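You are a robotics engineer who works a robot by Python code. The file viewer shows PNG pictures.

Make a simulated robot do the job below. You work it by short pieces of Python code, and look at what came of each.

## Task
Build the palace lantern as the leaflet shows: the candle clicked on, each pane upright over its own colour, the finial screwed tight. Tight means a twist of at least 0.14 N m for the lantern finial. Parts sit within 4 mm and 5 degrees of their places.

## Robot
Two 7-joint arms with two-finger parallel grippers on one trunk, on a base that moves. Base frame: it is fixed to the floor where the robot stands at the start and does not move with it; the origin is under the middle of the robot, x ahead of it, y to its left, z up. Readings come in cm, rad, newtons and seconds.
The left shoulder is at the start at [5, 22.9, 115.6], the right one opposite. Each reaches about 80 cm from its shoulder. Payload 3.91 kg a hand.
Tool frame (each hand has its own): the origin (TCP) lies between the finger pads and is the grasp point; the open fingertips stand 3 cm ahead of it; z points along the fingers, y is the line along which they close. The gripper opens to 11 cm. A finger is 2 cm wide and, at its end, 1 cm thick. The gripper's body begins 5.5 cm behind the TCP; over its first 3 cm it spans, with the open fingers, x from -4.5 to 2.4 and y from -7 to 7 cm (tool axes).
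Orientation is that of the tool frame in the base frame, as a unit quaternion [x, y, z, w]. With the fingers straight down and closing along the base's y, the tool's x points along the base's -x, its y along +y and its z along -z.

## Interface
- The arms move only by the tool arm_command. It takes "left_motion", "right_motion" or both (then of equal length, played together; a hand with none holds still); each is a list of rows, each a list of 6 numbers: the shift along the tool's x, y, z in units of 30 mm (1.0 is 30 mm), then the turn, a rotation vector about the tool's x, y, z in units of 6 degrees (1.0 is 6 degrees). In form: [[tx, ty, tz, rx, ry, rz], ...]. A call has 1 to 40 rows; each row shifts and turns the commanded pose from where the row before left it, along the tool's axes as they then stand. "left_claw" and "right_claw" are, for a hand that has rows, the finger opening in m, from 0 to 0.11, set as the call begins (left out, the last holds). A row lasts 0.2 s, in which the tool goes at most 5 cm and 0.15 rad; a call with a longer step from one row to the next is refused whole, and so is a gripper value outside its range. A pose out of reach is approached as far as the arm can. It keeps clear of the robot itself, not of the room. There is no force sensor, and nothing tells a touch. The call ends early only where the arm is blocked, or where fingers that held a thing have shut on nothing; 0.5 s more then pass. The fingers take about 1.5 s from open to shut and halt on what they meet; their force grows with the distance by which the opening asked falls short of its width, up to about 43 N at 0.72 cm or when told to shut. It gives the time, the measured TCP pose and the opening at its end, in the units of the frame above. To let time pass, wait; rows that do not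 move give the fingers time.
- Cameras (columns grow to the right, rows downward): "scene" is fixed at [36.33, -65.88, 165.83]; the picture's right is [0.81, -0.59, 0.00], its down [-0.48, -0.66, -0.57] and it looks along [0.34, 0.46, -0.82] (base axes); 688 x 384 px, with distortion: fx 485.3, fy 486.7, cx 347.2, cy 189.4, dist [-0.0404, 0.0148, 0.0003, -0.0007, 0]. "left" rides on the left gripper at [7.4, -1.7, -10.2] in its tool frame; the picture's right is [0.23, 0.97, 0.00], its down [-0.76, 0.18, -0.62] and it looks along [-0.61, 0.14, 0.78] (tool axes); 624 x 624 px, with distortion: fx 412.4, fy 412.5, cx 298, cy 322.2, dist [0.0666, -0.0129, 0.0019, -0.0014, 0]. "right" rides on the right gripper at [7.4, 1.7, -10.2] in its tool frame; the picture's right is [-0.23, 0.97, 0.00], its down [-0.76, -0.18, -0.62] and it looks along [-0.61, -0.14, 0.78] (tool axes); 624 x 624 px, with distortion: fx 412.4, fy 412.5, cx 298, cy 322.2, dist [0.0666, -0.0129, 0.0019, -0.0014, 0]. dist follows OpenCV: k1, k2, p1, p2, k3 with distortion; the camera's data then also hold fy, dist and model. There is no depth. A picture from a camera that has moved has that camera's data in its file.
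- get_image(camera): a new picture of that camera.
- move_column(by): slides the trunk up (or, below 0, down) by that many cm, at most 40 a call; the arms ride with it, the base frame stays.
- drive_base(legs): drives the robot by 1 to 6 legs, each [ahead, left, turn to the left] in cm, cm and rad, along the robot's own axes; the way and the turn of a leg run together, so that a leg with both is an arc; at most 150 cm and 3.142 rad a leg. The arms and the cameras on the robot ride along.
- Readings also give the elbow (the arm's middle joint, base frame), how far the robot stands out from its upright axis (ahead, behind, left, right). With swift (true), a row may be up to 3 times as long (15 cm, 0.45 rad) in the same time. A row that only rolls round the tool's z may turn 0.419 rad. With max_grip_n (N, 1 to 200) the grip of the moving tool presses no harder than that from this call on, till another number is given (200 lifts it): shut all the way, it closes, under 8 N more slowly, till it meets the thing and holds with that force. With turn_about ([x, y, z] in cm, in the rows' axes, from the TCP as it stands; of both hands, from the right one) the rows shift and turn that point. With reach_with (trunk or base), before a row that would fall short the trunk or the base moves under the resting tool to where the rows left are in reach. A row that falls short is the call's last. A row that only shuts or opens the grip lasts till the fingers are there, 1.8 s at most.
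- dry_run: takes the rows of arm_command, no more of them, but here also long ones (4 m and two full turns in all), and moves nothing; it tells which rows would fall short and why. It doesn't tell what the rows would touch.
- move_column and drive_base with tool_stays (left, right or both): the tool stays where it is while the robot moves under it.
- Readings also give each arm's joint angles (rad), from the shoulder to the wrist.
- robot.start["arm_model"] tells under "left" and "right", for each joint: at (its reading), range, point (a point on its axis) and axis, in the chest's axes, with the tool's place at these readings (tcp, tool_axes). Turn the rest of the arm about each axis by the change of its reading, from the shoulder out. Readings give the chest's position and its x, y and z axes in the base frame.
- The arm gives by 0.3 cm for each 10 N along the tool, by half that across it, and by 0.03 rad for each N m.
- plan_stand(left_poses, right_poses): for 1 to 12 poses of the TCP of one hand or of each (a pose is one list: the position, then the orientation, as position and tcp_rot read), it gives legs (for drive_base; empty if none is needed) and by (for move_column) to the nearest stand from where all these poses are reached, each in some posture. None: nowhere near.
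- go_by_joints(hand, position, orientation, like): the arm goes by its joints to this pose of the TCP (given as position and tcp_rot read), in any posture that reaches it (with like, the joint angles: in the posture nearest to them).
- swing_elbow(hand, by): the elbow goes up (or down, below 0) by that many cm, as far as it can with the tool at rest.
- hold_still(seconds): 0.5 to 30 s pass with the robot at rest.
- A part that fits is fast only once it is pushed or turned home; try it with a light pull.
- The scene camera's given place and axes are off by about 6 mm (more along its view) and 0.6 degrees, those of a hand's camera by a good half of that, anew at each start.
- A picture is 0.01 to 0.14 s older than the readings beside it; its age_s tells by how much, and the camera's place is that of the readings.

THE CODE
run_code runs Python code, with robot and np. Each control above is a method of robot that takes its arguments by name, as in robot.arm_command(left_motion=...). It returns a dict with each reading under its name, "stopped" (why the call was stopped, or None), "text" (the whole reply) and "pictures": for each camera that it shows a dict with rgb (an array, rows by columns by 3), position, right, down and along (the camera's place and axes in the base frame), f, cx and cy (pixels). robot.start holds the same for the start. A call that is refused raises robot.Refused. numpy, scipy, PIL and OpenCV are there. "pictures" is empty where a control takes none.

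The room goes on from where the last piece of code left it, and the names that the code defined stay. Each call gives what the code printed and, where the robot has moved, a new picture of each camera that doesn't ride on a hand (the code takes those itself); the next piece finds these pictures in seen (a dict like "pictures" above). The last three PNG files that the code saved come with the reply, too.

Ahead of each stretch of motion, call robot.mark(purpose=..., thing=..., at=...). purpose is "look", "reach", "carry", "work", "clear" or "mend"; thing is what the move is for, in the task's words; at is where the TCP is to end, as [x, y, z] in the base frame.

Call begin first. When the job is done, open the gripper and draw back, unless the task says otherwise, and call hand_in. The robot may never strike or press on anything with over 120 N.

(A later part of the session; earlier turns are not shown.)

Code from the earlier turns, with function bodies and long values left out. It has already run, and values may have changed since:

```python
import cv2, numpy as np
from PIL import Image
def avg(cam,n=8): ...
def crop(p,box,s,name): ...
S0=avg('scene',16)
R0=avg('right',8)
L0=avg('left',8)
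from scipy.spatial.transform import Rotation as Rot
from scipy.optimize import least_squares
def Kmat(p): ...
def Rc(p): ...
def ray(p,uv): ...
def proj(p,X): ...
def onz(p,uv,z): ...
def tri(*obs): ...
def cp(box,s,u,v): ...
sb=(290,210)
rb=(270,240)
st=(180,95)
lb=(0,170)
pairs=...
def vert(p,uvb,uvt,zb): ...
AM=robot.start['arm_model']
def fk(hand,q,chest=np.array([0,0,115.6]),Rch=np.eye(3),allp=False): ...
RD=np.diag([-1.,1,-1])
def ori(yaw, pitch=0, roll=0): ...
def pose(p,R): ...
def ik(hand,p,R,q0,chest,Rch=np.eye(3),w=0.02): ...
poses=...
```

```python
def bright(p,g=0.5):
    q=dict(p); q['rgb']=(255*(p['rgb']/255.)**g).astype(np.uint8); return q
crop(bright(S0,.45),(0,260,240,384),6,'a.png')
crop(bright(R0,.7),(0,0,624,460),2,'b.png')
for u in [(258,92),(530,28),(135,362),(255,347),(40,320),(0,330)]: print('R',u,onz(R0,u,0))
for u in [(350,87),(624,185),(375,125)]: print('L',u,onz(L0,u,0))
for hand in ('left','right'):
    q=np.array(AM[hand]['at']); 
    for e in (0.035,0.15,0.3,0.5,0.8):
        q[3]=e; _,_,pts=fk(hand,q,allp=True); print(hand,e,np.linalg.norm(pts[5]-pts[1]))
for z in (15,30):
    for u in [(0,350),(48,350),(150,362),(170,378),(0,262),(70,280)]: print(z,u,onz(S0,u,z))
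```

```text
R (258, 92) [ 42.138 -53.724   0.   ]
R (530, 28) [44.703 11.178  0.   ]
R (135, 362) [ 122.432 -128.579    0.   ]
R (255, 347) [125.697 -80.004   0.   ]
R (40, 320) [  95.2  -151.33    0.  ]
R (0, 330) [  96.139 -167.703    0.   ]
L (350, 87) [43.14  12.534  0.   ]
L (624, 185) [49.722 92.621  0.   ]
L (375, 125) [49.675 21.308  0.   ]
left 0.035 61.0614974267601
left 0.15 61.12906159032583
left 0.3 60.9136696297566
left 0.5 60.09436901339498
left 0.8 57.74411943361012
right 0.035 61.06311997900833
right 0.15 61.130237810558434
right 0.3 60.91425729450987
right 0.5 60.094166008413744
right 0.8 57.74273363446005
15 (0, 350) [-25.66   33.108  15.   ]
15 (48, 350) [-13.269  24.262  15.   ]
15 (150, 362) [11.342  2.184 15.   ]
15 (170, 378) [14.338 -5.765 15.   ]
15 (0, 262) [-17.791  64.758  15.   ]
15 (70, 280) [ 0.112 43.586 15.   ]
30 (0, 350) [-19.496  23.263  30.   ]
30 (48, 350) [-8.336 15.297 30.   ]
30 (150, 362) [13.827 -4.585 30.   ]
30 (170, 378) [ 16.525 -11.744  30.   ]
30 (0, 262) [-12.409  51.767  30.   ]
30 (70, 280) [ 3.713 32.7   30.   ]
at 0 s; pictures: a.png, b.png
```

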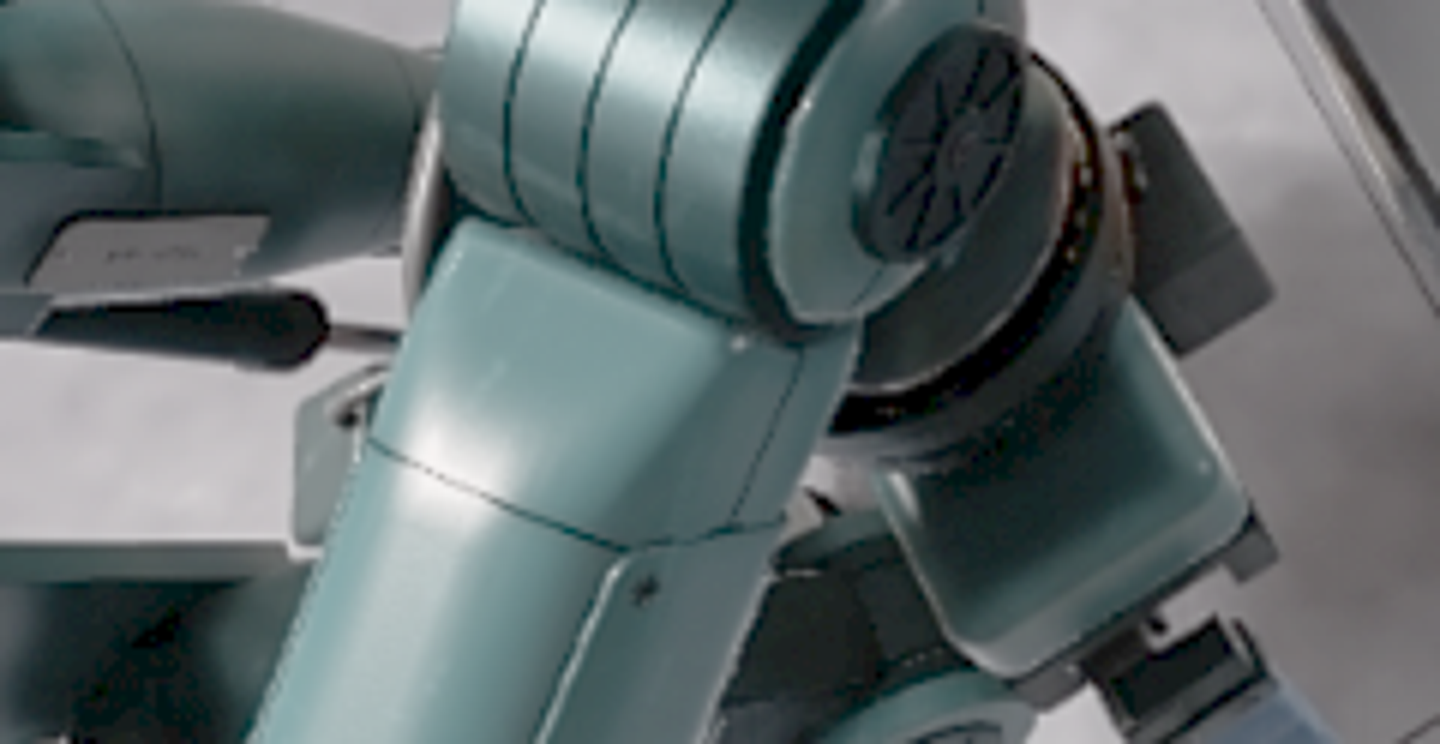

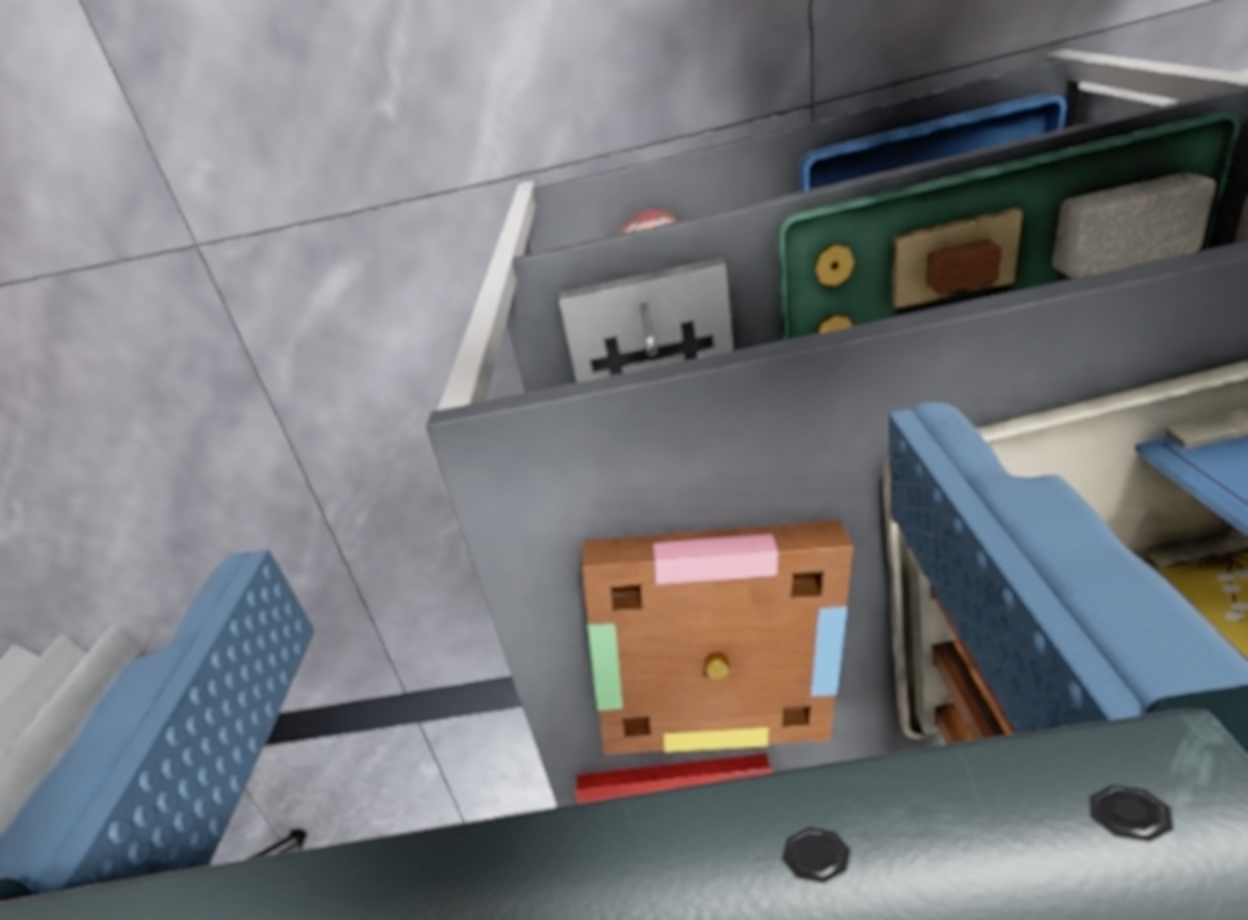

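```python
from PIL import ImageDraw
def overlay(p,box,s,name,lines=(),pts=(),g=1,grid=0):
    im=Image.fromarray(bright(p,g)['rgb'] if g!=1 else p['rgb']).crop(box)
    im=im.resize((int(im.width*s),int(im.height*s)),Image.BICUBIC); d=ImageDraw.Draw(im)
    T=lambda X:[(float((u+.5-box[0])*s),float((v+.5-box[1])*s)) for u,v in proj(p,X)]
    for X,c in lines:
        X=np.array(X,float); Y=np.concatenate([np.linspace(X[i],X[i+1],8) for i in range(len(X)-1)])
        d.line(T(Y),fill=c,width=1)
    for X,c in pts:
        for u,v in T(X): d.ellipse([u-2,v-2,u+2,v+2],outline=c)
    im.save(name)
ln=[]
for x,c in ((22,'red'),(25,'yellow'),(28,'cyan')):
    for z in (8,25): ln.append(([(x,-22,z),(x,22,z)],c))
    for y in (-22,0,22): ln.append(([(x,y,8),(x,y,25)],c))
overlay(S0,(0,200,300,384),4.5,'a.png',ln,g=.55)
print('jug',onz(S0,(188,52),90))
```

```text
jug [59.954 30.839 90.   ]
at 0 s; pictures: a.png
```

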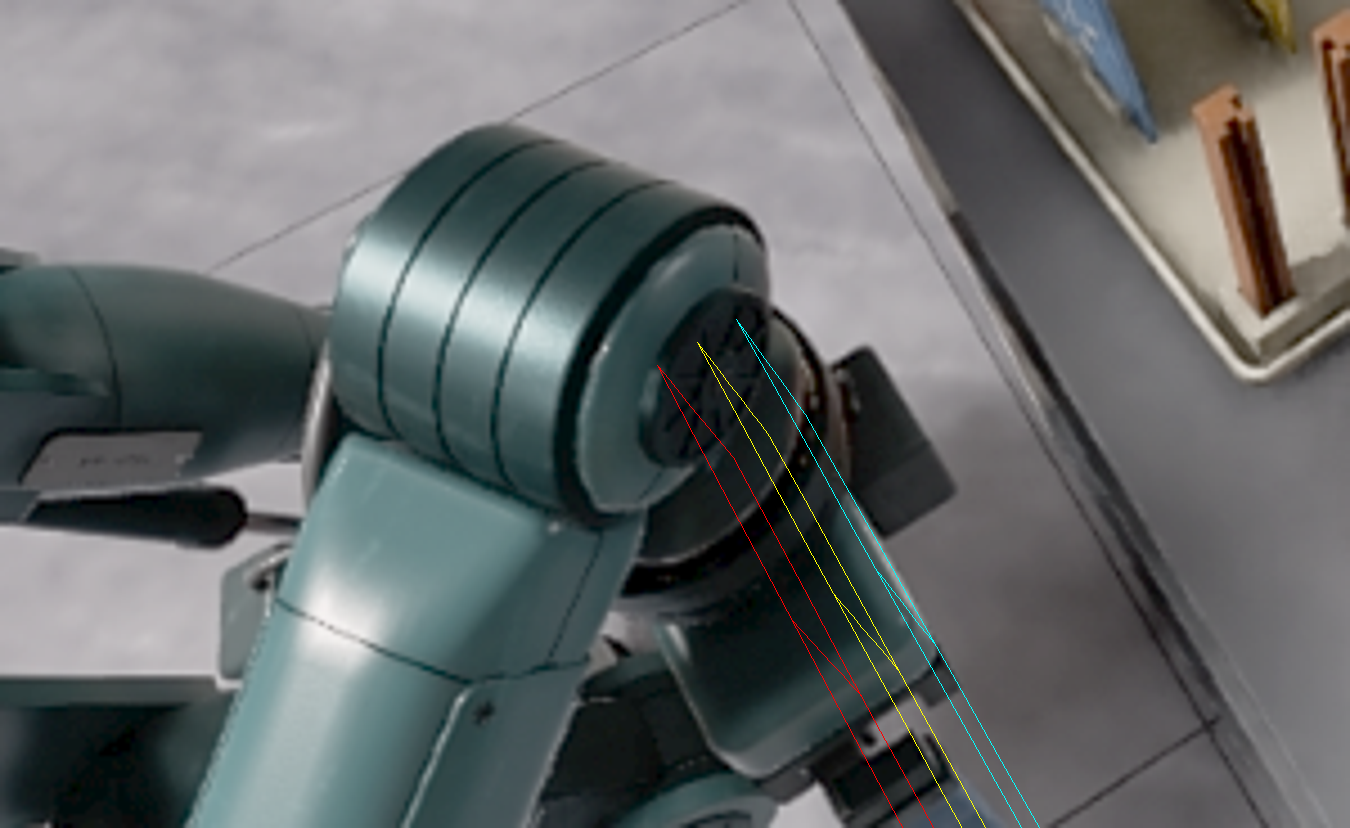

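```python
robot.mark(purpose='reach',thing='candle',at=[48.7,-34.2,104.6])
r=robot.drive_base(legs=[[13.5,-32,0]])
print(r['text'])
L1=avg('left',6); R1=avg('right',6)
crop(L1,(0,0,624,460),2,'a.png'); crop(R1,(0,0,624,460),1.5,'b.png')
```

```text
time: 7.4
left_position: [47.16, -32.29, 104.6]
left_tcp_rot: [0.001, 1.0, 0.0, 0.001]
left_gripper_width: 11.01
left_joint angles: [1.766, 0.223, -1.506, 1.845, -1.358, 1.621, -1.51]
left_elbow: [47.31, -2.28, 121.81]
right_position: [43.62, -70.87, 109.77]
right_tcp_rot: [0.0, 1.0, 0.0, 0.001]
right_gripper_width: 11.0
right_joint angles: [0.892, 1.527, -0.405, 2.066, -1.349, 2.009, -2.569]
right_elbow: [19.86, -84.03, 115.54]
trunk travel left (down, up): [-37.6, 12.7]
robot x, y, heading: [12.22, -29.95, -0.008]
stands out: [41.3, 29.5, 32.7, 60.0]
chest position: [12.05, -29.97, 115.6]
chest axes: [[1.0, -0.0015, 0.0], [0.0015, 1.0, 0.0], [0.0, 0.0, 1.0]]
stopped in leg 1: the robot was blocked (the scanner: something stands in the base's way); the commanded pose is now the measured one
at 7 s; pictures: scene, a.png, b.png
```

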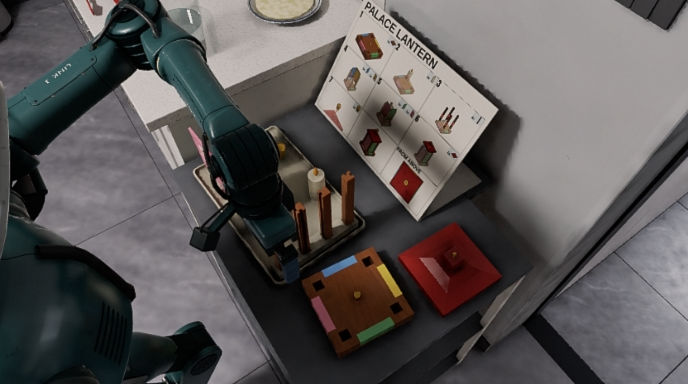

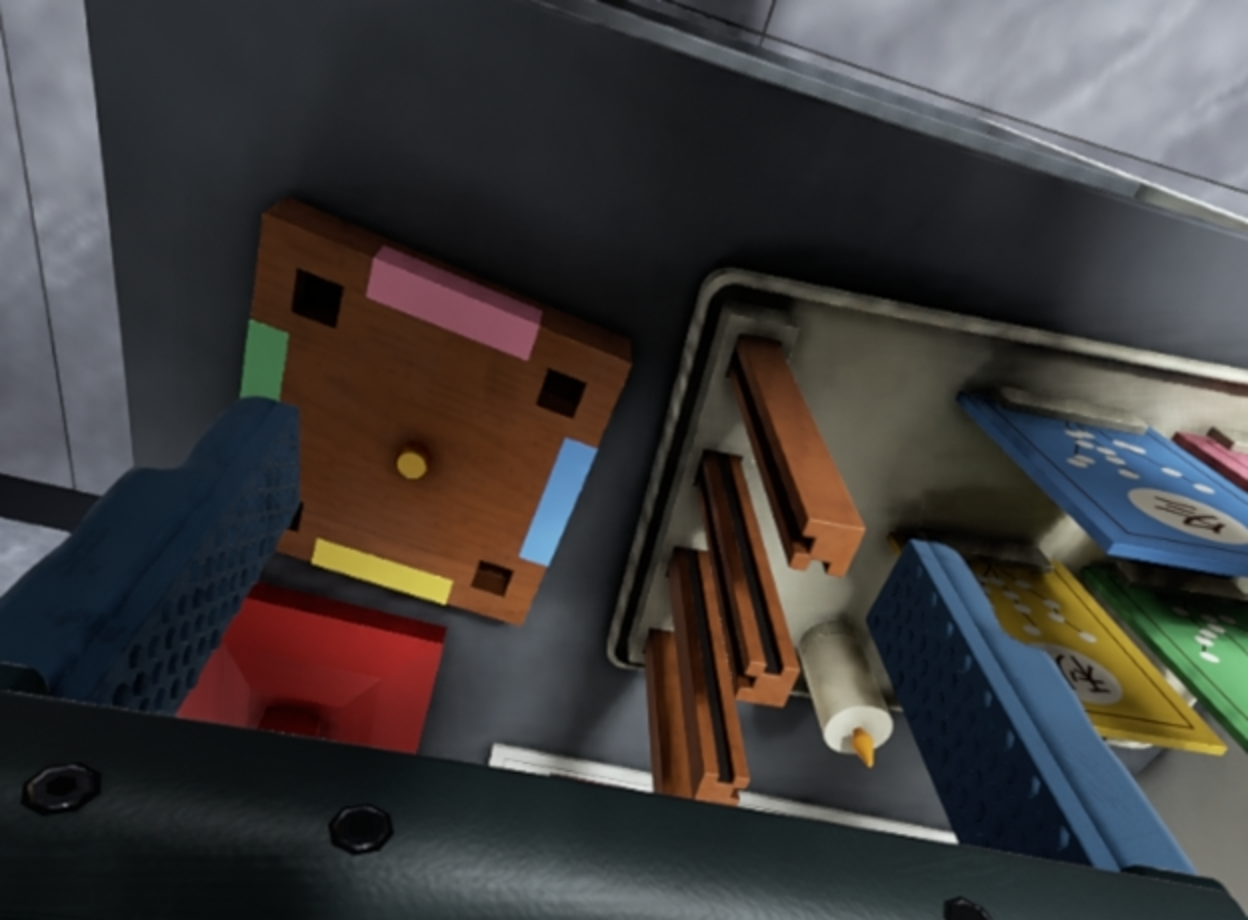

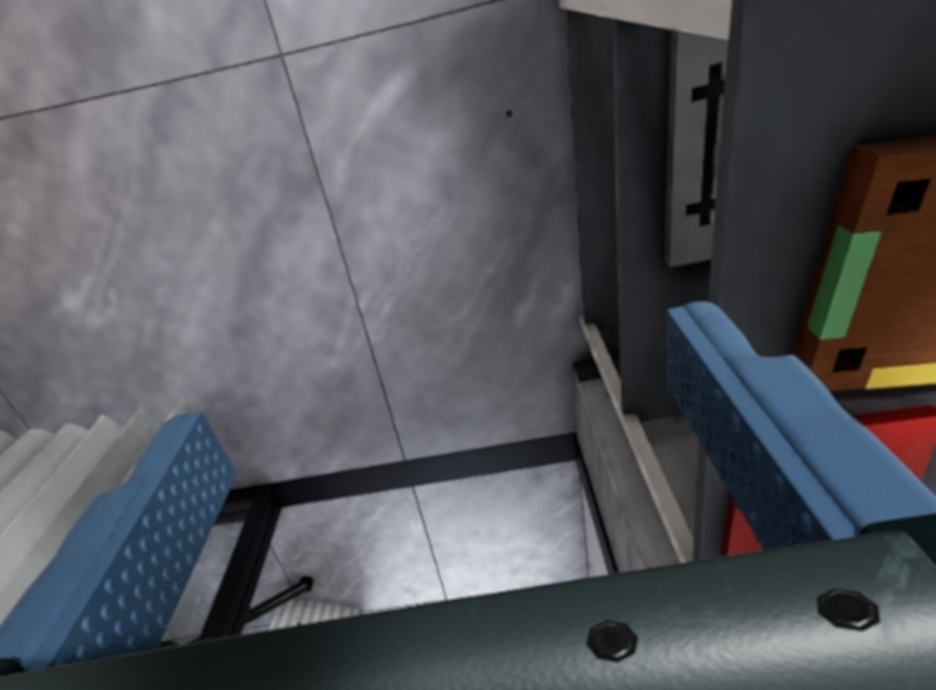

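```python
S1=avg('scene',12)
print({k:v for k,v in L1.items() if k!='rgb'})
crop(bright(L1,.7),(110,90,330,320),6,'a.png'); crop(bright(L1,.7),(300,140,470,410),5,'b.png'); crop(bright(L1,.7),(430,170,624,400),6,'c.png')
print(robot.get_image(camera='left')['text'])
```

```text
{'position': array([ 39.84, -33.99, 114.95]), 'right': array([-0.225,  0.974,  0.001]), 'down': array([0.763, 0.176, 0.623]), 'along': array([ 0.607,  0.141, -0.782]), 'f': 412.4, 'cx': 298.0, 'cy': 322.2, 'fy': 412.5, 'dist': array([ 0.067, -0.013,  0.002, -0.001,  0.   ]), 'model': 'radial', 'age_s': 0.026}
taken
at 7 s; pictures: a.png, b.png, c.png
```

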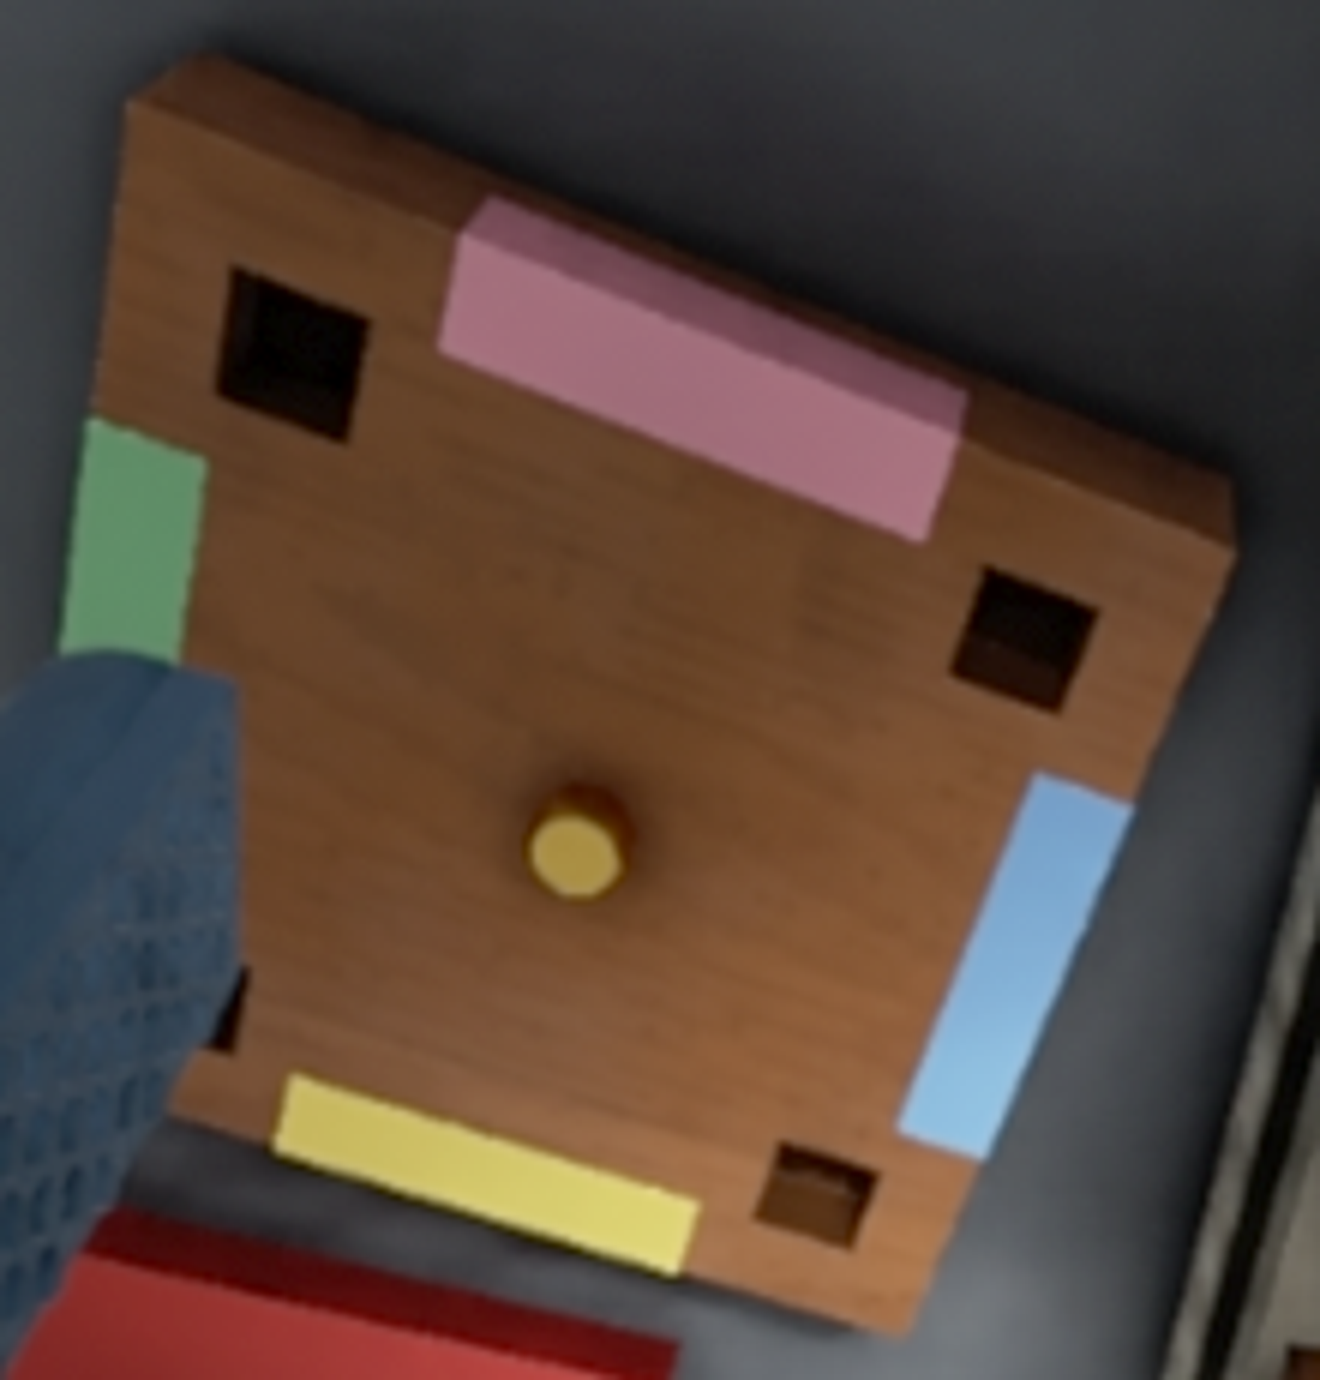

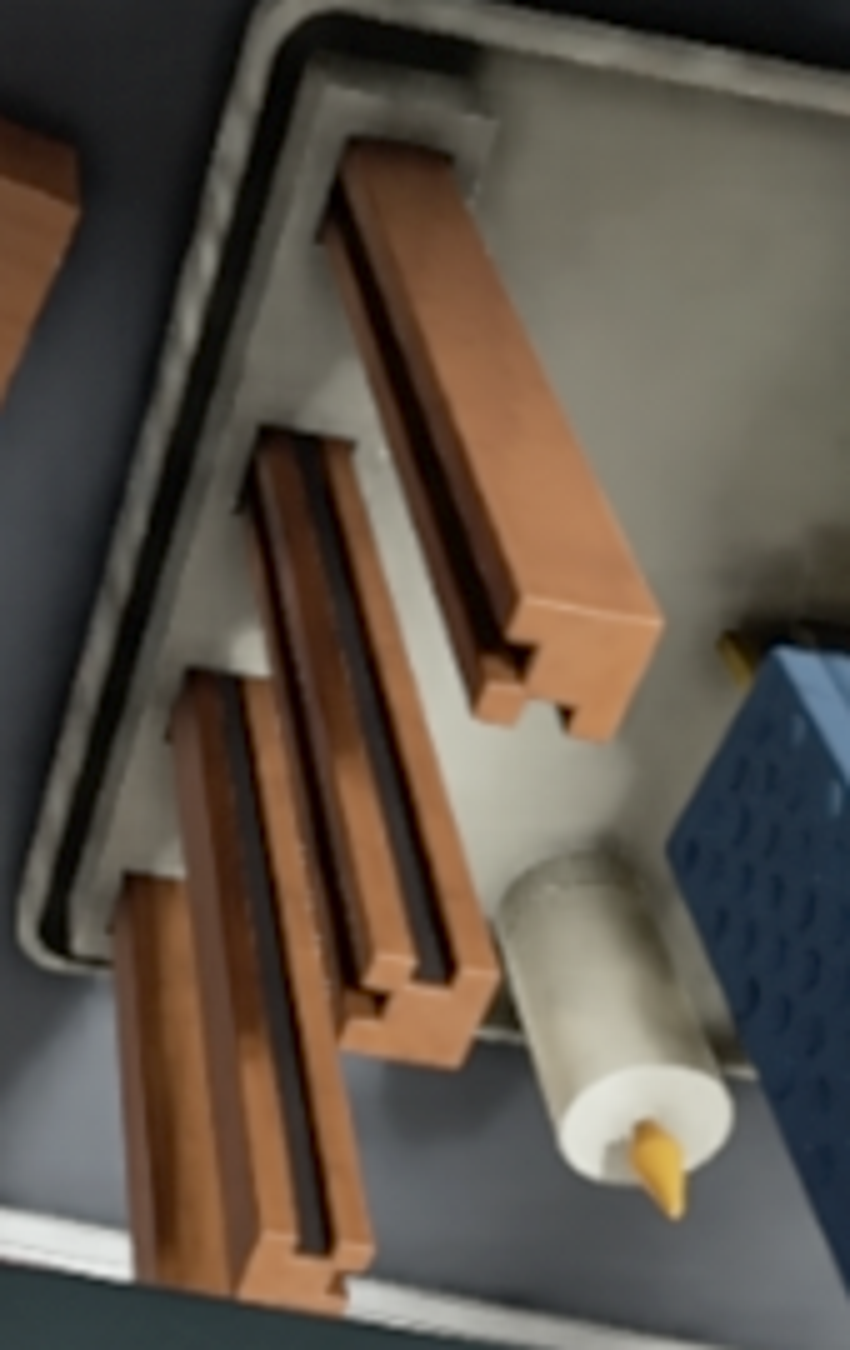

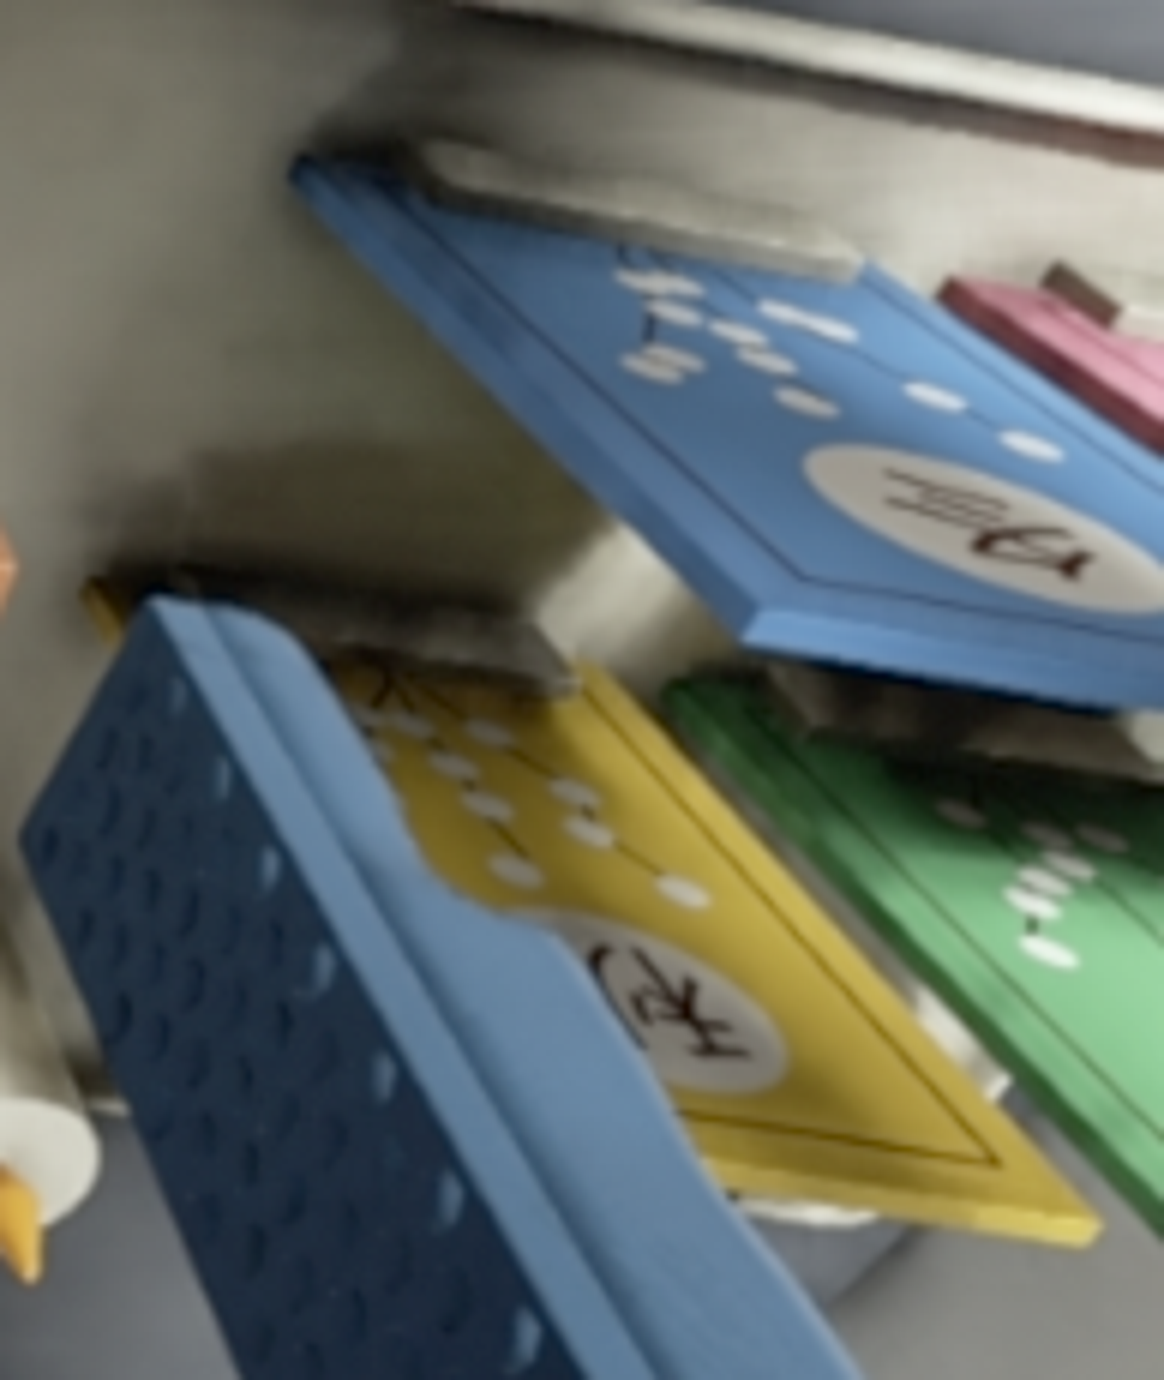

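```python
import copy, time
CAMT={'left':(np.array([7.4,-1.7,-10.2]),), 'right':(np.array([7.4,1.7,-10.2]),)}
def camR_tool(hand):
    c=CAMT[hand][0]; a=np.array([0,0,-0.7])-c; a/=np.linalg.norm(a)
    r_=np.array([-c[1],c[0],0]); r_/=np.linalg.norm(r_); return np.array([r_,np.cross(a,r_),a]).T
print(camR_tool('left').T)
def toolpose(p):
    R=Rc(p)@camR_tool(p['cam']).T
    return p['position']-R@CAMT[p['cam']][0],R
PICS={}
def reg(name,p,cam,w=None,objs=None):
    p['cam']=cam;p['name']=name;p['w']=w;p['objs']=objs;p['Rc']=Rc(p)
    if cam!='scene': p['tp'],p['tR']=toolpose(p)
    PICS[name]=p
    if cam!='scene':
        for i in range(6): addp(f'{name}.d{i}',0,0.035 if i<3 else 0.0012)
    return p
V={};PRI={}
def addp(k,v,s): V[k]=float(v);PRI[k]=(float(v),s)
for c,(a,b) in {'left':(.2,.0035),'right':(.2,.0035),'scene':(.5,.007)}.items():
    for i in range(6): addp(f'{c}.m{i}',0,a if i<3 else b)
PRI['scene.m2']=(0,1.0)
def rv(v): return cv2.Rodrigues(np.array(v,float))[0]
def tool_of(p,V=V):
    d=[V[f"{p['name']}.d{i}"] for i in range(6)]
    return p['tp']+d[:3],rv(d[3:])@p['tR']
def cam(p,V=V):
    q={k:p[k] for k in ('f','fy','cx','cy','dist','rgb')}
    pos,R=np.array(p['position']),p['Rc']
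    if p['cam']!='scene':
        tp,tR=tool_of(p,V); D=tR@p['tR'].T; pos=tp+D@(pos-p['tp']); R=D@R
    m=[V[f"{p['cam']}.m{i}"] for i in range(6)]
    pos=pos+R@m[:3]; R=R@rv(m[3:])
    q.update(position=pos,right=R[:,0],down=R[:,1],along=R[:,2],_R=R); return q
_Rc0=Rc
def Rc(p): return p['_R'] if '_R' in p else _Rc0(p)
for n,p,c in (('S0',S0,'scene'),('L0',L0,'left'),('L1',L1,'left'),('R0',R0,'right'),('R1',R1,'right')):
    reg(n,p,c,11.0)
    if c!='scene': print(n,p['tp'],Rot.from_matrix(p['tR']).as_quat()*1000)
# point tracks for a first fit
b1=(110,90); b2=(300,140); b3=(430,170)
TR={'bnr':[('S0',cp(sb,6,298,858)),('R0',cp(rb,6,130,258)),('L1',cp(b1,6,129,102))],
'bnl':[('S0',cp(sb,6,70,428)),('R0',cp(rb,6,940,197)),('L1',cp(b1,6,1238,553))],
'bfl':[('S0',cp(sb,6,497,220)),('R0',cp(rb,6,872,779)),('L1',cp(b1,6,906,1338))],
'hnr':[('S0',cp(sb,6,327,751)),('R0',cp(rb,6,260,352)),('L1',cp(b1,6,293,355)),('R1',cp((0,0),1.5,908.5,196))],
'hnl':[('S0',cp(sb,6,171,455)),('R0',cp(rb,6,801,313)),('L1',cp(b1,6,1024,640))],
'hfl':[('S0',cp(sb,6,465,309)),('R0',cp(rb,6,769,709)),('L1',cp(b1,6,816,1195))],
'hfr':[('S0',cp(sb,6,635,588)),('R0',cp(rb,6,290,740)),('R1',cp((0,0),1.5,849,360))],
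'peg':[('S0',cp(sb,6,402,510)),('R0',cp(rb,6,531,568)),('L1',cp(b1,6,575,854))],
'p1c':[('S0',cp(st,6,540,818)),('L1',cp(b2,5,522,598))],
'p2c':[('S0',cp(st,6,706,715)),('L1',cp(b2,5,378,955))],
'p3c':[('S0',cp(st,6,860,615)),('L1',cp(b2,5,263,1232))],
'p1b':[('S0',cp(st,6,605,1052)),('L1',cp(b2,5,348,138)),('L0',cp(lb,3.2,85,148))],
'cand':[('S0',cp(st,6,816,480)),('L1',cp(b2,5,645,1124))],
'flame':[('S0',cp(st,6,814,436)),('L1',cp(b2,5,677,1217))],
'bluetr':[('S0',cp(st,6,378,592)),('L1',cp(b3,6,750,626)),('L0',cp(lb,3.2,352,505))],
'bluebr':[('S0',cp(st,6,456,820)),('L1',cp(b3,6,300,156)),('L0',cp(lb,3.2,515,230))],
'bluec':[('L1',cp(b3,6,990,527)),('L0',cp(lb,3.2,594,443))],
'yelbr':[('S0',cp(st,6,642,698)),('L1',cp(b3,6,92,580))],
'yeltl':[('S0',cp(st,6,425,283)),('L1',cp(b3,6,1095,1233))],
'pinktl':[('S0',cp(st,6,54,197)),('L0',cp(lb,3.2,1196,630))],
'pinktr':[('S0',cp(st,6,200,372)),('L0',cp(lb,3.2,820,578))],
'tabc':[('S0',(171,172)),('L0',cp(lb,3.2,1354,172))]}
def pointBA():
    keys=list(V); X0=np.array([tri(*[(cam(PICS[n]),uv) for n,uv in t])[0] for t in TR.values()])
    def f(x):
        W=dict(zip(keys,x)); X=x[len(keys):].reshape(-1,3); C={n:cam(p,W) for n,p in PICS.items()}
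        r=[(W[k]-PRI[k][0])/PRI[k][1] for k in keys]
        for Xi,t in zip(X,TR.values()):
            for n,uv in t: r+=list((proj(C[n],Xi)[0]-uv)/0.4)
        return np.array(r)
    s=least_squares(f,np.r_[[V[k] for k in keys],X0.ravel()],loss='soft_l1',x_scale='jac')
    V.update(zip(keys,s.x)); print('cost',s.cost)
    return dict(zip(TR,s.x[len(keys):].reshape(-1,3)))
X=pointBA()
for k,v in X.items(): print(k,v)
for c in ('left','right','scene'): print(c,np.array([V[f'{c}.m{i}'] for i in range(6)])*[1,1,1,57.3,57.3,57.3])
```

```text
[[ 0.224  0.975  0.   ]
 [-0.761  0.175 -0.624]
 [-0.608  0.14   0.781]]
L0 [ 35.195  -2.207 104.534] [ -1.533 999.998  -0.475  -0.979]
L1 [ 47.214 -32.278 104.733] [ -0.596 999.999   0.141  -1.164]
R0 [ 31.47  -40.861 109.614] [  1.389 999.999  -0.035   0.257]
R1 [ 43.477 -70.988 109.867] [  2.452 999.997  -0.072  -0.24 ]
cost 16.147441299822148
bnr [ 50.344 -45.7    77.857]
bnl [ 52.647 -29.833  77.746]
bfl [ 68.505 -32.12   77.777]
hnr [ 53.026 -43.566  77.995]
hnl [ 54.644 -32.706  77.935]
hfl [ 65.491 -34.268  78.017]
hfr [ 63.966 -45.168  78.029]
peg [ 59.336 -38.955  78.858]
p1c [ 50.166 -25.754  94.132]
p2c [ 56.021 -25.294  93.572]
p3c [ 61.669 -25.085  93.491]
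p1b [ 50.483 -25.457  77.357]
cand [ 67.411 -13.481  82.72 ]
flame [ 67.424 -13.497  85.411]
bluetr [ 50.9   -13.708  90.196]
bluebr [ 51.233 -13.725  75.535]
bluec [50.498 -8.854 86.71 ]
yelbr [ 59.482 -13.127  75.024]
yeltl [58.476 -3.56  90.301]
pinktl [49.921  7.224 90.429]
pinktr [50.516 -2.505 90.315]
tabc [43.435 12.63  74.27 ]
left [-0.327 -0.04  -0.084 -0.169 -0.091 -0.324]
right [ 0.376 -0.051  0.055  0.284  0.038  0.098]
scene [-0.022 -0.197 -0.776 -0.372  0.562 -0.143]
at 7 s; pictures: none, as the robot has not moved
```

```python
RD0=robot.start; RD1=r
def poses_of(rd,hand,p=None,chest=None):
    out={'read':(np.array(rd[hand+'_position']),Rot.from_quat(rd[hand+'_tcp_rot']).as_matrix())}
    ch=np.array(rd['chest position']); Rch=np.array(rd['chest axes']).T
    P_,R_=fk(hand,rd[hand+'_joint angles'],ch,Rch); out['fk']=(P_,R_)
    if p is not None: out['pic']=toolpose(p)
    return out
for rd,h,p in ((RD0,'left',L0),(RD1,'left',L1),(RD0,'right',R0),(RD1,'right',R1)):
    for k,(P_,R_) in poses_of(rd,h,p).items(): print(h,k,P_,Rot.from_matrix(R_@RD.T).as_rotvec()*1000)
g=robot.get_image(camera='left'); print(g.keys(), g['pictures']['left']['position'],g['pictures']['left']['along'].tolist())
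print(RD1['left_tcp_rot'],RD1['left_position'],RD1['left_joint angles'])
```

```text
left read [ 35.18  -2.2  104.59] [ 0. -2.  0.]
left fk [ 35.11   -2.136 104.629] [-0.909  0.197 -2.079]
left pic [ 35.195  -2.207 104.534] [-0.951  1.957  3.066]
left read [ 47.16 -32.29 104.6 ] [ 0. -2. -2.]
left fk [ 47.176 -32.229 104.629] [-0.909  0.198 -3.579]
left pic [ 47.214 -32.278 104.733] [0.283 2.328 1.193]
right read [ 31.53 -40.87 109.84] [ 0. -2.  0.]
right fk [ 31.543 -40.789 109.833] [ 1.187 -0.358 -0.178]
right pic [ 31.47  -40.861 109.614] [-0.071 -0.515 -2.778]
right read [ 43.62 -70.87 109.77] [ 0. -2.  0.]
right fk [ 43.552 -70.877 109.833] [ 1.187 -0.359 -1.678]
right pic [ 43.477 -70.988 109.867] [-0.144  0.48  -4.904]
dict_keys(['stopped', 'text', 'taken', 'pictures']) [ 39.84 -33.99 114.95] [0.6065, 0.1407, -0.7825]
[0.001, 1.0, 0.0, 0.001] [47.16, -32.29, 104.6] [1.766, 0.223, -1.506, 1.845, -1.358, 1.621, -1.51]
at 7 s; pictures: none, as the robot has not moved
```

```python
from scipy.ndimage import map_coordinates, gaussian_filter
from scipy.sparse import lil_matrix
CAMT={'left':(np.array([7.36,-1.715,-10.2]),), 'right':(np.array([7.36,1.715,-10.2]),)}
def camR_tool(hand):
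    c=CAMT[hand][0]; h=c[:2]/np.linalg.norm(c[:2]); a=np.r_[-h*0.6237,0.7817]; a/=np.linalg.norm(a)
    r_=np.array([-h[1],h[0],0]); return np.array([r_,np.cross(a,r_),a]).T
def rdpose(rd,h): return np.array(rd[h+'_position'],float),Rot.from_quat(rd[h+'_tcp_rot']).as_matrix()
def reg(name,p,c,rd=None,objs=()):
    p=dict(p); p.update(cam=c,name=name,objs=list(objs),meas=None,rd=rd)
    if c!='scene':
        a,A=toolpose(p); b,B=rdpose(rd,c); p['raw']=(a,A)
        p['tp']=.12*a+.88*b; p['tR']=rv(.35*Rot.from_matrix(B@A.T).as_rotvec())@A; p['w']=rd[c+'_gripper_width']
        p['position']=p['tp']+p['tR']@CAMT[c][0]; p['Rc']=p['tR']@camR_tool(c)
        for i in range(6): addp(f'{name}.d{i}',0,0.04 if i<3 else 0.001)
    else: p['Rc']=Rc(p)
    p['sm']=gaussian_filter((p['rgb']/255.)**1.0*255,(0.5,0.5,0))
    PICS[name]=p; return p
def boxedges(lo,hi):
    E=[]
    for ax in range(3):
        o=[a for a in range(3) if a!=ax]
        for s in (0,1):
            for t in (0,1):
                A=np.zeros(3);A[o[0]]=(lo,hi)[s][o[0]];A[o[1]]=(lo,hi)[t][o[1]];B=A.copy();A[ax]=lo[ax];B[ax]=hi[ax];E.append((A,B))
    return E
def loop(P_): return [(P_[i],P_[(i+1)%len(P_)]) for i in range(len(P_))]
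RZ=[np.round(Rot.from_euler('z',90*i,degrees=True).as_matrix()) for i in range(4)]
def rot4(E):
    E=np.array(E,float); return np.concatenate([E@R.T for R in RZ])
def circ(r_,z,n=24): return loop([(r_*np.cos(a),r_*np.sin(a),z) for a in np.arange(n)*2*np.pi/n])
def sh_base(V,c,I):
    W,s,h,pl,pi_=V['B.W'],V['B.s'],V['B.h'],V['B.pl'],V['B.pi']
    E=[((W,-W,0),(W,-pl,0)),((W,pl,0),(W,W,0)),((W,W,0),(W,W,-2.4))]+loop([(s-h,s-h,0),(s+h,s-h,0),(s+h,s+h,0),(s-h,s+h,0)])
    z=0.02;Wp=V['B.Wp']
    E+=loop([(Wp,-pl,z),(pi_,-pl,z),(pi_,pl,z),(Wp,pl,z)])
    return rot4(E),[((-W,-W,-2.8),(W,W,0))]
def sh_post(V,c,I):
    w,g,d,L=V['P.w'],V['P.g'],V['P.d'],V['P.L']
    top=[(-w,-w),(w,-w),(w,-g),(d,-g),(d,g),(w,g),(w,w),(g,w),(g,d),(-g,d),(-g,w),(-w,w)]
    E=loop([(x,y,0) for x,y in top])+[((x,y,0),(x,y,-L)) for x,y in ((-w,-w),(w,-w),(w,w),(-w,w))]
    B=[((-w,-w,-L),(w,w,0))]
    if I.get('foot'):
        f,L2=V['P.f'],V['P.L2']
        E+=loop([(x,y,-L) for x,y in ((-w,-w),(w,-w),(w,w),(-w,w))])
    return np.array(E,float)@RZ[I['k']].T,B
def sh_pane(V,c,I):
    lo,hi=(-V['N.t'],-V['N.w'],-V['N.H']),(V['N.t'],V['N.w'],0)
    E=boxedges(lo,hi)
    if not I.get('foot'): E=[e for e in E if max(e[0][2],e[1][2])>-1]
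    return np.array(E),[(lo,hi)]
def sh_candle(V,c,I):
    r_,H=V['C.r'],V['C.H']; a=np.arctan2(c[1],c[0]); b=np.arccos(r_/np.hypot(c[0],c[1]))
    E=circ(r_*1.004,0)
    for s in (-1,1):
        x,y=r_*np.cos(a+s*b),r_*np.sin(a+s*b); E.append(((x,y,0),(x,y,-H)))
    if I.get('foot'): E+=circ(r_*1.004,-H)
    q=r_*.69
    return np.array(E,float),[('cyl',r_*.985,-H,0),('cyl',.6,0,2.8)]
def sh_fing(V,c,I):
    h=I['hand']; y=I['w']/2+V[h+'.fo']; x=V['F.x']; z=V['F.z']; E=[]
    for s in (-1,1): E+=[((-x,s*y,z),(x,s*y,z)),((x,s*y,z),(x,s*y,-2)),((-x,s*y,z),(-x,s*y,-1))]
    B=[((-x,y,-5.5),(x,y+1.15,z)),((-x,-y-1.15,-5.5),(x,-y,z)),((-x,y,-5.5),(x+.05,y+2.3,1.2)),((-x,-y-2.3,-5.5),(x+.05,-y,1.2)),((-4.5,-7.5,-19),(2.9,7.5,-5.3)),((-1.6,y,-5.5),(1.6,y+2.6,-2.6)),((-1.6,-y-2.6,-5.5),(1.6,-y,-2.6))]
    return np.array(E,float),B
INST={}
def addinst(n,shape,pos,yaw,sp=1.0,st_=0.02,sy=.05,**kw):
    INST[n]=dict(shape=shape,**kw)
    for k,v,s in zip(('x','y','z','a','b','yaw'),list(pos)+[0,0,np.radians(yaw)],[sp,sp,sp,st_,st_,sy]): addp(f'{n}.{k}',v,s)
def ipose(n,V=V,p=None):
    t=np.array([V[n+'.x'],V[n+'.y'],V[n+'.z']]); R=rv([V[n+'.a'],V[n+'.b'],0])@rv([0,0,V[n+'.yaw']])
    h=INST[n].get('held')
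    if h and p is not None:
        tp,tR=tool_of(p if p['cam']==h else PICS[p['with'][h]],V); G=tR@RD
        return tp+G@t,G@R
    return t,R
def geom(p,V,C):
    out=[]
    for n in p['objs']:
        t,R=ipose(n,V,p); E,B=INST[n]['shape'](V,R.T@(C['position']-t),INST[n]); out.append((n,E@R.T+t,B,t,R))
    hs={p['cam']:p['name']} if p['cam']!='scene' else {}
    hs.update(p.get('with',{}))
    for h,nm in hs.items():
        t,R=tool_of(PICS[nm],V); E,B=sh_fing(V,None,dict(hand=h,w=PICS[nm]['w'])); out.append(('fing' if h==p['cam'] else 'ofing',E@R.T+t,B,t,R))
    return out
def hidden(G,o,X,eps=0.03):
    hid=np.zeros(len(X),bool)
    for n,E,B,t,R in G:
        o_=R.T@(o-t); D=(X-t)@R-o_; D[np.abs(D)<1e-9]=1e-9
        for b in B:
            if isinstance(b[0],str):
                _,r_,z0,z1=b; a=D[:,0]**2+D[:,1]**2; bb=D[:,:2]@o_[:2]; cc=o_[:2]@o_[:2]-(r_-eps)**2; ds=bb*bb-a*cc
                s=np.sqrt(np.maximum(ds,0)); u=(z0+eps-o_[2])/D[:,2]; v=(z1-eps-o_[2])/D[:,2]
                t0=np.maximum((-bb-s)/a,np.minimum(u,v)); t1=np.minimum((-bb+s)/a,np.maximum(u,v))
            else:
                u=(np.array(b[0])+eps-o_)/D; v=(np.array(b[1])-eps-o_)/D
                t0=np.minimum(u,v).max(1); t1=np.maximum(u,v).min(1)
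            hid|=(t0<t1)&(t0<1)&(t1>0)
    return hid
def samples(p,step=2.5):
    C=cam(p); G=geom(p,V,C); E=np.concatenate([g[1] for g in G]); own=sum([[g[0]]*len(g[1]) for g in G],[])
    a=proj(C,E[:,0]); b=proj(C,E[:,1]); Ln=np.linalg.norm(a-b,axis=1); idx=[];ts=[]
    cz=(E-C['position'])@C['_R']
    for i,l in enumerate(Ln):
        if l<4 or l>3000 or cz[i,:,2].min()<1: continue
        n=max(1,min(40,int((l-3)/step))); m=min(.5,2/l)
        for t in (np.linspace(m,1-m,n) if n>1 else [.5]): idx.append(i);ts.append(t)
    idx=np.array(idx);ts=np.array(ts); d=E[idx,1]-E[idx,0]; X=E[idx,0]+ts[:,None]*d
    uv=proj(C,X); tg=proj(C,X+d*1e-3)-uv; tg/=np.linalg.norm(tg,axis=1)[:,None]; H,W=p['rgb'].shape[:2]
    cc=(X-C['position'])@C['_R']
    ok=~hidden(G,C['position'],X)&(uv[:,0]>5)&(uv[:,0]<W-6)&(uv[:,1]>5)&(uv[:,1]<H-6)&(np.hypot(cc[:,0],cc[:,1])<1.3*cc[:,2])
    return idx[ok],ts[ok],uv[ok],tg[ok],np.array(own)[idx[ok]]
def measure(p,rng=2.5,thr=4.):
    idx,ts,uv,tg,own=samples(p); nr=np.stack([-tg[:,1],tg[:,0]],1)
    s=np.arange(-rng-.75,rng+.76,.25); prof=0
    for o in (-1,0,1):
        Q=uv[:,None]+s[None,:,None]*nr[:,None]+o*.8*tg[:,None]
        prof=prof+np.stack([map_coordinates(p['sm'][...,c],[Q[...,1],Q[...,0]],order=3 if o==0 else 1,mode='nearest') for c in range(3)],-1)/3
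    g=np.linalg.norm(prof[:,4:]-prof[:,:-4],axis=2); s2=s[2:-2]
    pk=np.zeros_like(g,bool); pk[:,1:-1]=(g[:,1:-1]>=g[:,:-2])&(g[:,1:-1]>g[:,2:])
    sc=np.where(pk,g*np.exp(-.5*(s2/(rng*.8))**2),0); j=sc.argmax(1); ar=np.arange(len(j)); jj=np.clip(j,1,len(s2)-2)
    y0,y1,y2=g[ar,jj-1],g[ar,jj],g[ar,jj+1]; off=s2[jj]+.25*.5*(y0-y2)/np.minimum(y0-2*y1+y2,-1e-6)
    ok=(sc.max(1)>0)&(y1>thr)&~np.isin(own,p.get('skip',[])+['ofing'])
    # drop samples with a parallel model edge very near
    dd=uv[None]-uv[:,None]; al=np.abs((dd*tg[:,None]).sum(2)); ac=np.abs((dd*nr[:,None]).sum(2))
    near=((al<4)&(ac<p.get('sep',2.5))&(idx[None]!=idx[:,None])&(np.abs(tg@tg.T)>.985)&(ac>.02)).any(1)
    ok&=~near
    for x0,y0_,x1,y1_ in p.get('mask',[]): ok&=~((uv[:,0]>x0)&(uv[:,0]<x1)&(uv[:,1]>y0_)&(uv[:,1]<y1_))
    p['meas']=dict(idx=idx[ok],t=ts[ok],uv=(uv+off[:,None]*nr)[ok],n=nr[ok],own=own[ok],w=np.clip(y1[ok]/15,.3,1))
def resid(p,V):
    m=p['meas']; C=cam(p,V); E=np.concatenate([g[1] for g in geom(p,V,C)])[m['idx']]
    return ((proj(C,E[:,0]+m['t'][:,None]*(E[:,1]-E[:,0]))-m['uv'])*m['n']).sum(1)
class Rec(dict):
    def __getitem__(s,k): s.used.add(k); return dict.__getitem__(s,k)
COV={}
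def solve(names,free=None,it=4,sig=0.9,c0=0.4):
    deps={}
    for n in names:
        W=Rec(V);W.used=set();resid(PICS[n],W);deps[n]=[k for k in W.used if PRI[k][1]>0 and (free is None or free(k))]
    keys=sorted(set(sum(deps.values(),[]))); ix={k:i for i,k in enumerate(keys)}
    for _ in range(it):
        A=np.diag([1/PRI[k][1]**2 for k in keys]); b=np.array([(PRI[k][0]-V[k])/PRI[k][1]**2 for k in keys])
        for n in names:
            p=PICS[n]; r0=resid(p,V); J=np.zeros((len(r0),len(deps[n])))
            for j,k in enumerate(deps[n]):
                v=V[k];V[k]=v+1e-5;J[:,j]=(resid(p,V)-r0)/1e-5;V[k]=v
            w=p['meas']['w']**2/sig**2/(1+(r0/c0)**2); ii=[ix[k] for k in deps[n]]
            A[np.ix_(ii,ii)]+=J.T@(J*w[:,None]); b[ii]-=J.T@(w*r0)
        dx=np.linalg.solve(A,b)
        for k,d in zip(keys,dx): V[k]+=d
    COV.update(zip(keys,np.sqrt(np.diag(np.linalg.inv(A)))))
def fit(names,free=None,rngs=(4,2.5,1.5),also=()):
    for g in rngs:
        for n in names: measure(PICS[n],g)
        solve(list(names)+[a for a in also if a not in names],free,it=3,c0=g/4)
    print({n:(len(PICS[n]['meas']['t']),round(float(np.median(np.abs(resid(PICS[n],V)))),2)) for n in names})
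def show(n,box,s,fn,g=.7,meas=True):
    p=PICS[n]; im=Image.fromarray(bright(p,g)['rgb']).crop(box); im=im.resize((int(im.width*s),int(im.height*s)),Image.BICUBIC); d=ImageDraw.Draw(im)
    idx,ts,uv,tg,own=samples(p)
    for (u,v),t in zip((uv+.5-box[:2])*s,tg): d.line([u-t[0]*s*.7,v-t[1]*s*.7,u+t[0]*s*.7,v+t[1]*s*.7],fill='cyan')
    im.save(fn)
def pr(*ns):
    for n in ns:
        if n in INST:
            ks=[f'{n}.{k}' for k in ('x','y','z','a','b','yaw')]; sc=np.array([1,1,1,57.3,57.3,57.3])
        elif n in('left','right','scene'): ks=[f'{n}.m{i}' for i in range(6)]; sc=np.array([1,1,1,57.3,57.3,57.3])
        elif n in PICS: ks=[f'{n}.d{i}' for i in range(6)]; sc=np.array([1,1,1,57.3,57.3,57.3])
        else: print({k:round(float(V[k]),3) for k in V if k.startswith(n+'.')}); continue
        print(n,np.array([V[k] for k in ks])*sc,'+-',np.array([COV.get(k,0) for k in ks])*sc)
for k,v,s in [('B.W',8,.2),('B.Wp',8.02,.2),('B.s',5.5,.2),('B.h',.88,.1),('B.pl',3.6,.2),('B.pi',6.5,.2),('P.w',1.0,.1),('P.g',.28,.05),('P.d',.5,.1),('P.L',15.5,0),('P.f',.8,0),('P.L2',18,0),
 ('N.t',.2,.05),('N.w',4.9,.1),('N.H',15,0),('C.r',1.8,.2),('C.H',7,0),('F.x',1,.1),('F.z',3,.05),('left.fo',0,.1),('right.fo',0,.1)]: addp(k,v,s)
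addinst('base',sh_base,(59.27,-38.93,77.97),-8.3,st_=0.0005)
c1=cam(PICS['L1'])
for i,(u,k) in enumerate([((570,668),3),((420,1008),2),((303,1272),1)]):
    q=onz(c1,cp(b2,5,*u),93.6); print(q); addinst(f'p{i+1}',sh_post,q,2.5,k=k)
addinst('p4',sh_post,onz(cam(PICS['S0']),cp(st,6,1008,487),93.6),2.5,k=0)
addinst('candle',sh_candle,X['cand'],0,st_=0.001,sy=0)
addinst('blue',sh_pane,(50.75,-8.8,90.25),3.3);addinst('pink',sh_pane,(50.25,2.4,90.3),3.3);addinst('yellow',sh_pane,(58.75,-8.4,90.3),3.3);addinst('green',sh_pane,(58.25,2.8,90.3),3.3)
for n in ('blue','pink','yellow','green'): V[n+'.b']=-.025
ALL=['base','p1','p2','p3','p4','candle','blue','pink','yellow','green']
for n,p,c,rd in (('S0',S0,'scene',RD0),('L0',L0,'left',RD0),('L1',L1,'left',RD1),('R0',R0,'right',RD0),('R1',R1,'right',RD1)): reg(n,p,c,rd,ALL)['skip']=['fing']
t0=time.time(); fit(list(PICS)); print(time.time()-t0)
pr(*ALL,'left','right','scene','B','P','N','C')
show('L1',(0,80,624,440),2.4,'a.png'); show('S0',(180,95,430,365),4.5,'b.png'); show('L0',(0,160,624,440),2.4,'c.png')
```

```text
[ 51.202 -24.601  93.6  ]
[ 56.768 -24.417  93.6  ]
[ 62.267 -24.262  93.6  ]
{'S0': (434, 0.11), 'L0': (59, 0.14), 'L1': (1060, 0.13), 'R0': (280, 0.17), 'R1': (138, 0.13)}
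2.400529146194458
base [ 59.217 -38.895  77.973   0.001  -0.     -8.268] +- [0.151 0.151 0.162 0.028 0.028 0.108]
p1 [ 51.161 -24.595  93.681   0.178  -0.034   2.503] +- [0.158 0.163 0.215 0.355 0.36  0.554]
p2 [ 56.776 -24.38   93.62    0.389  -0.351   3.239] +- [0.167 0.158 0.188 0.345 0.486 0.773]
p3 [ 62.392 -24.187  93.503   0.132   0.065   2.362] +- [0.18  0.162 0.29  0.38  0.606 0.826]
p4 [ 67.884 -23.983  93.433  -0.016  -0.39    2.789] +- [0.204 0.217 0.375 0.711 0.667 1.294]
candle [ 67.208 -13.613  82.932  -0.001  -0.001   0.   ] +- [0.228 0.213 0.258 0.057 0.057 0.   ]
blue [50.617 -8.814 90.343  0.211 -2.252  2.076] +- [0.175 0.215 0.247 0.582 0.354 0.402]
pink [50.254  2.387 90.386 -0.109 -1.628  2.715] +- [0.191 0.19  0.217 0.404 0.537 0.653]
yellow [58.748 -8.36  90.232 -0.759 -1.445  2.291] +- [0.358 0.471 0.396 0.958 0.572 1.104]
green [58.426  3.326 90.3   -0.571 -1.639  3.599] +- [0.329 0.699 1.    0.959 0.542 1.357]
left [-0.256  0.063 -0.186 -0.013 -0.123 -0.221] +- [0.145 0.143 0.135 0.114 0.127 0.114]
right [ 0.273 -0.189  0.11   0.446  0.123  0.206] +- [0.152 0.152 0.138 0.139 0.134 0.11 ]
scene [ 0.312  0.022 -0.451 -0.292  0.309 -0.05 ] +- [0.307 0.347 0.259 0.21  0.179 0.15 ]
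{'B.W': 8.002, 'B.Wp': 8.056, 'B.s': 5.501, 'B.h': 0.93, 'B.pl': 3.62, 'B.pi': 6.373}
{'P.w': 0.869, 'P.g': 0.297, 'P.d': 0.461, 'P.L': 15.5, 'P.f': 0.8, 'P.L2': 18.0}
{'N.t': 0.225, 'N.w': 4.921, 'N.H': 15.0}
{'C.r': 1.804, 'C.H': 7.0}
at 7 s; pictures: a.png, b.png, c.png
```

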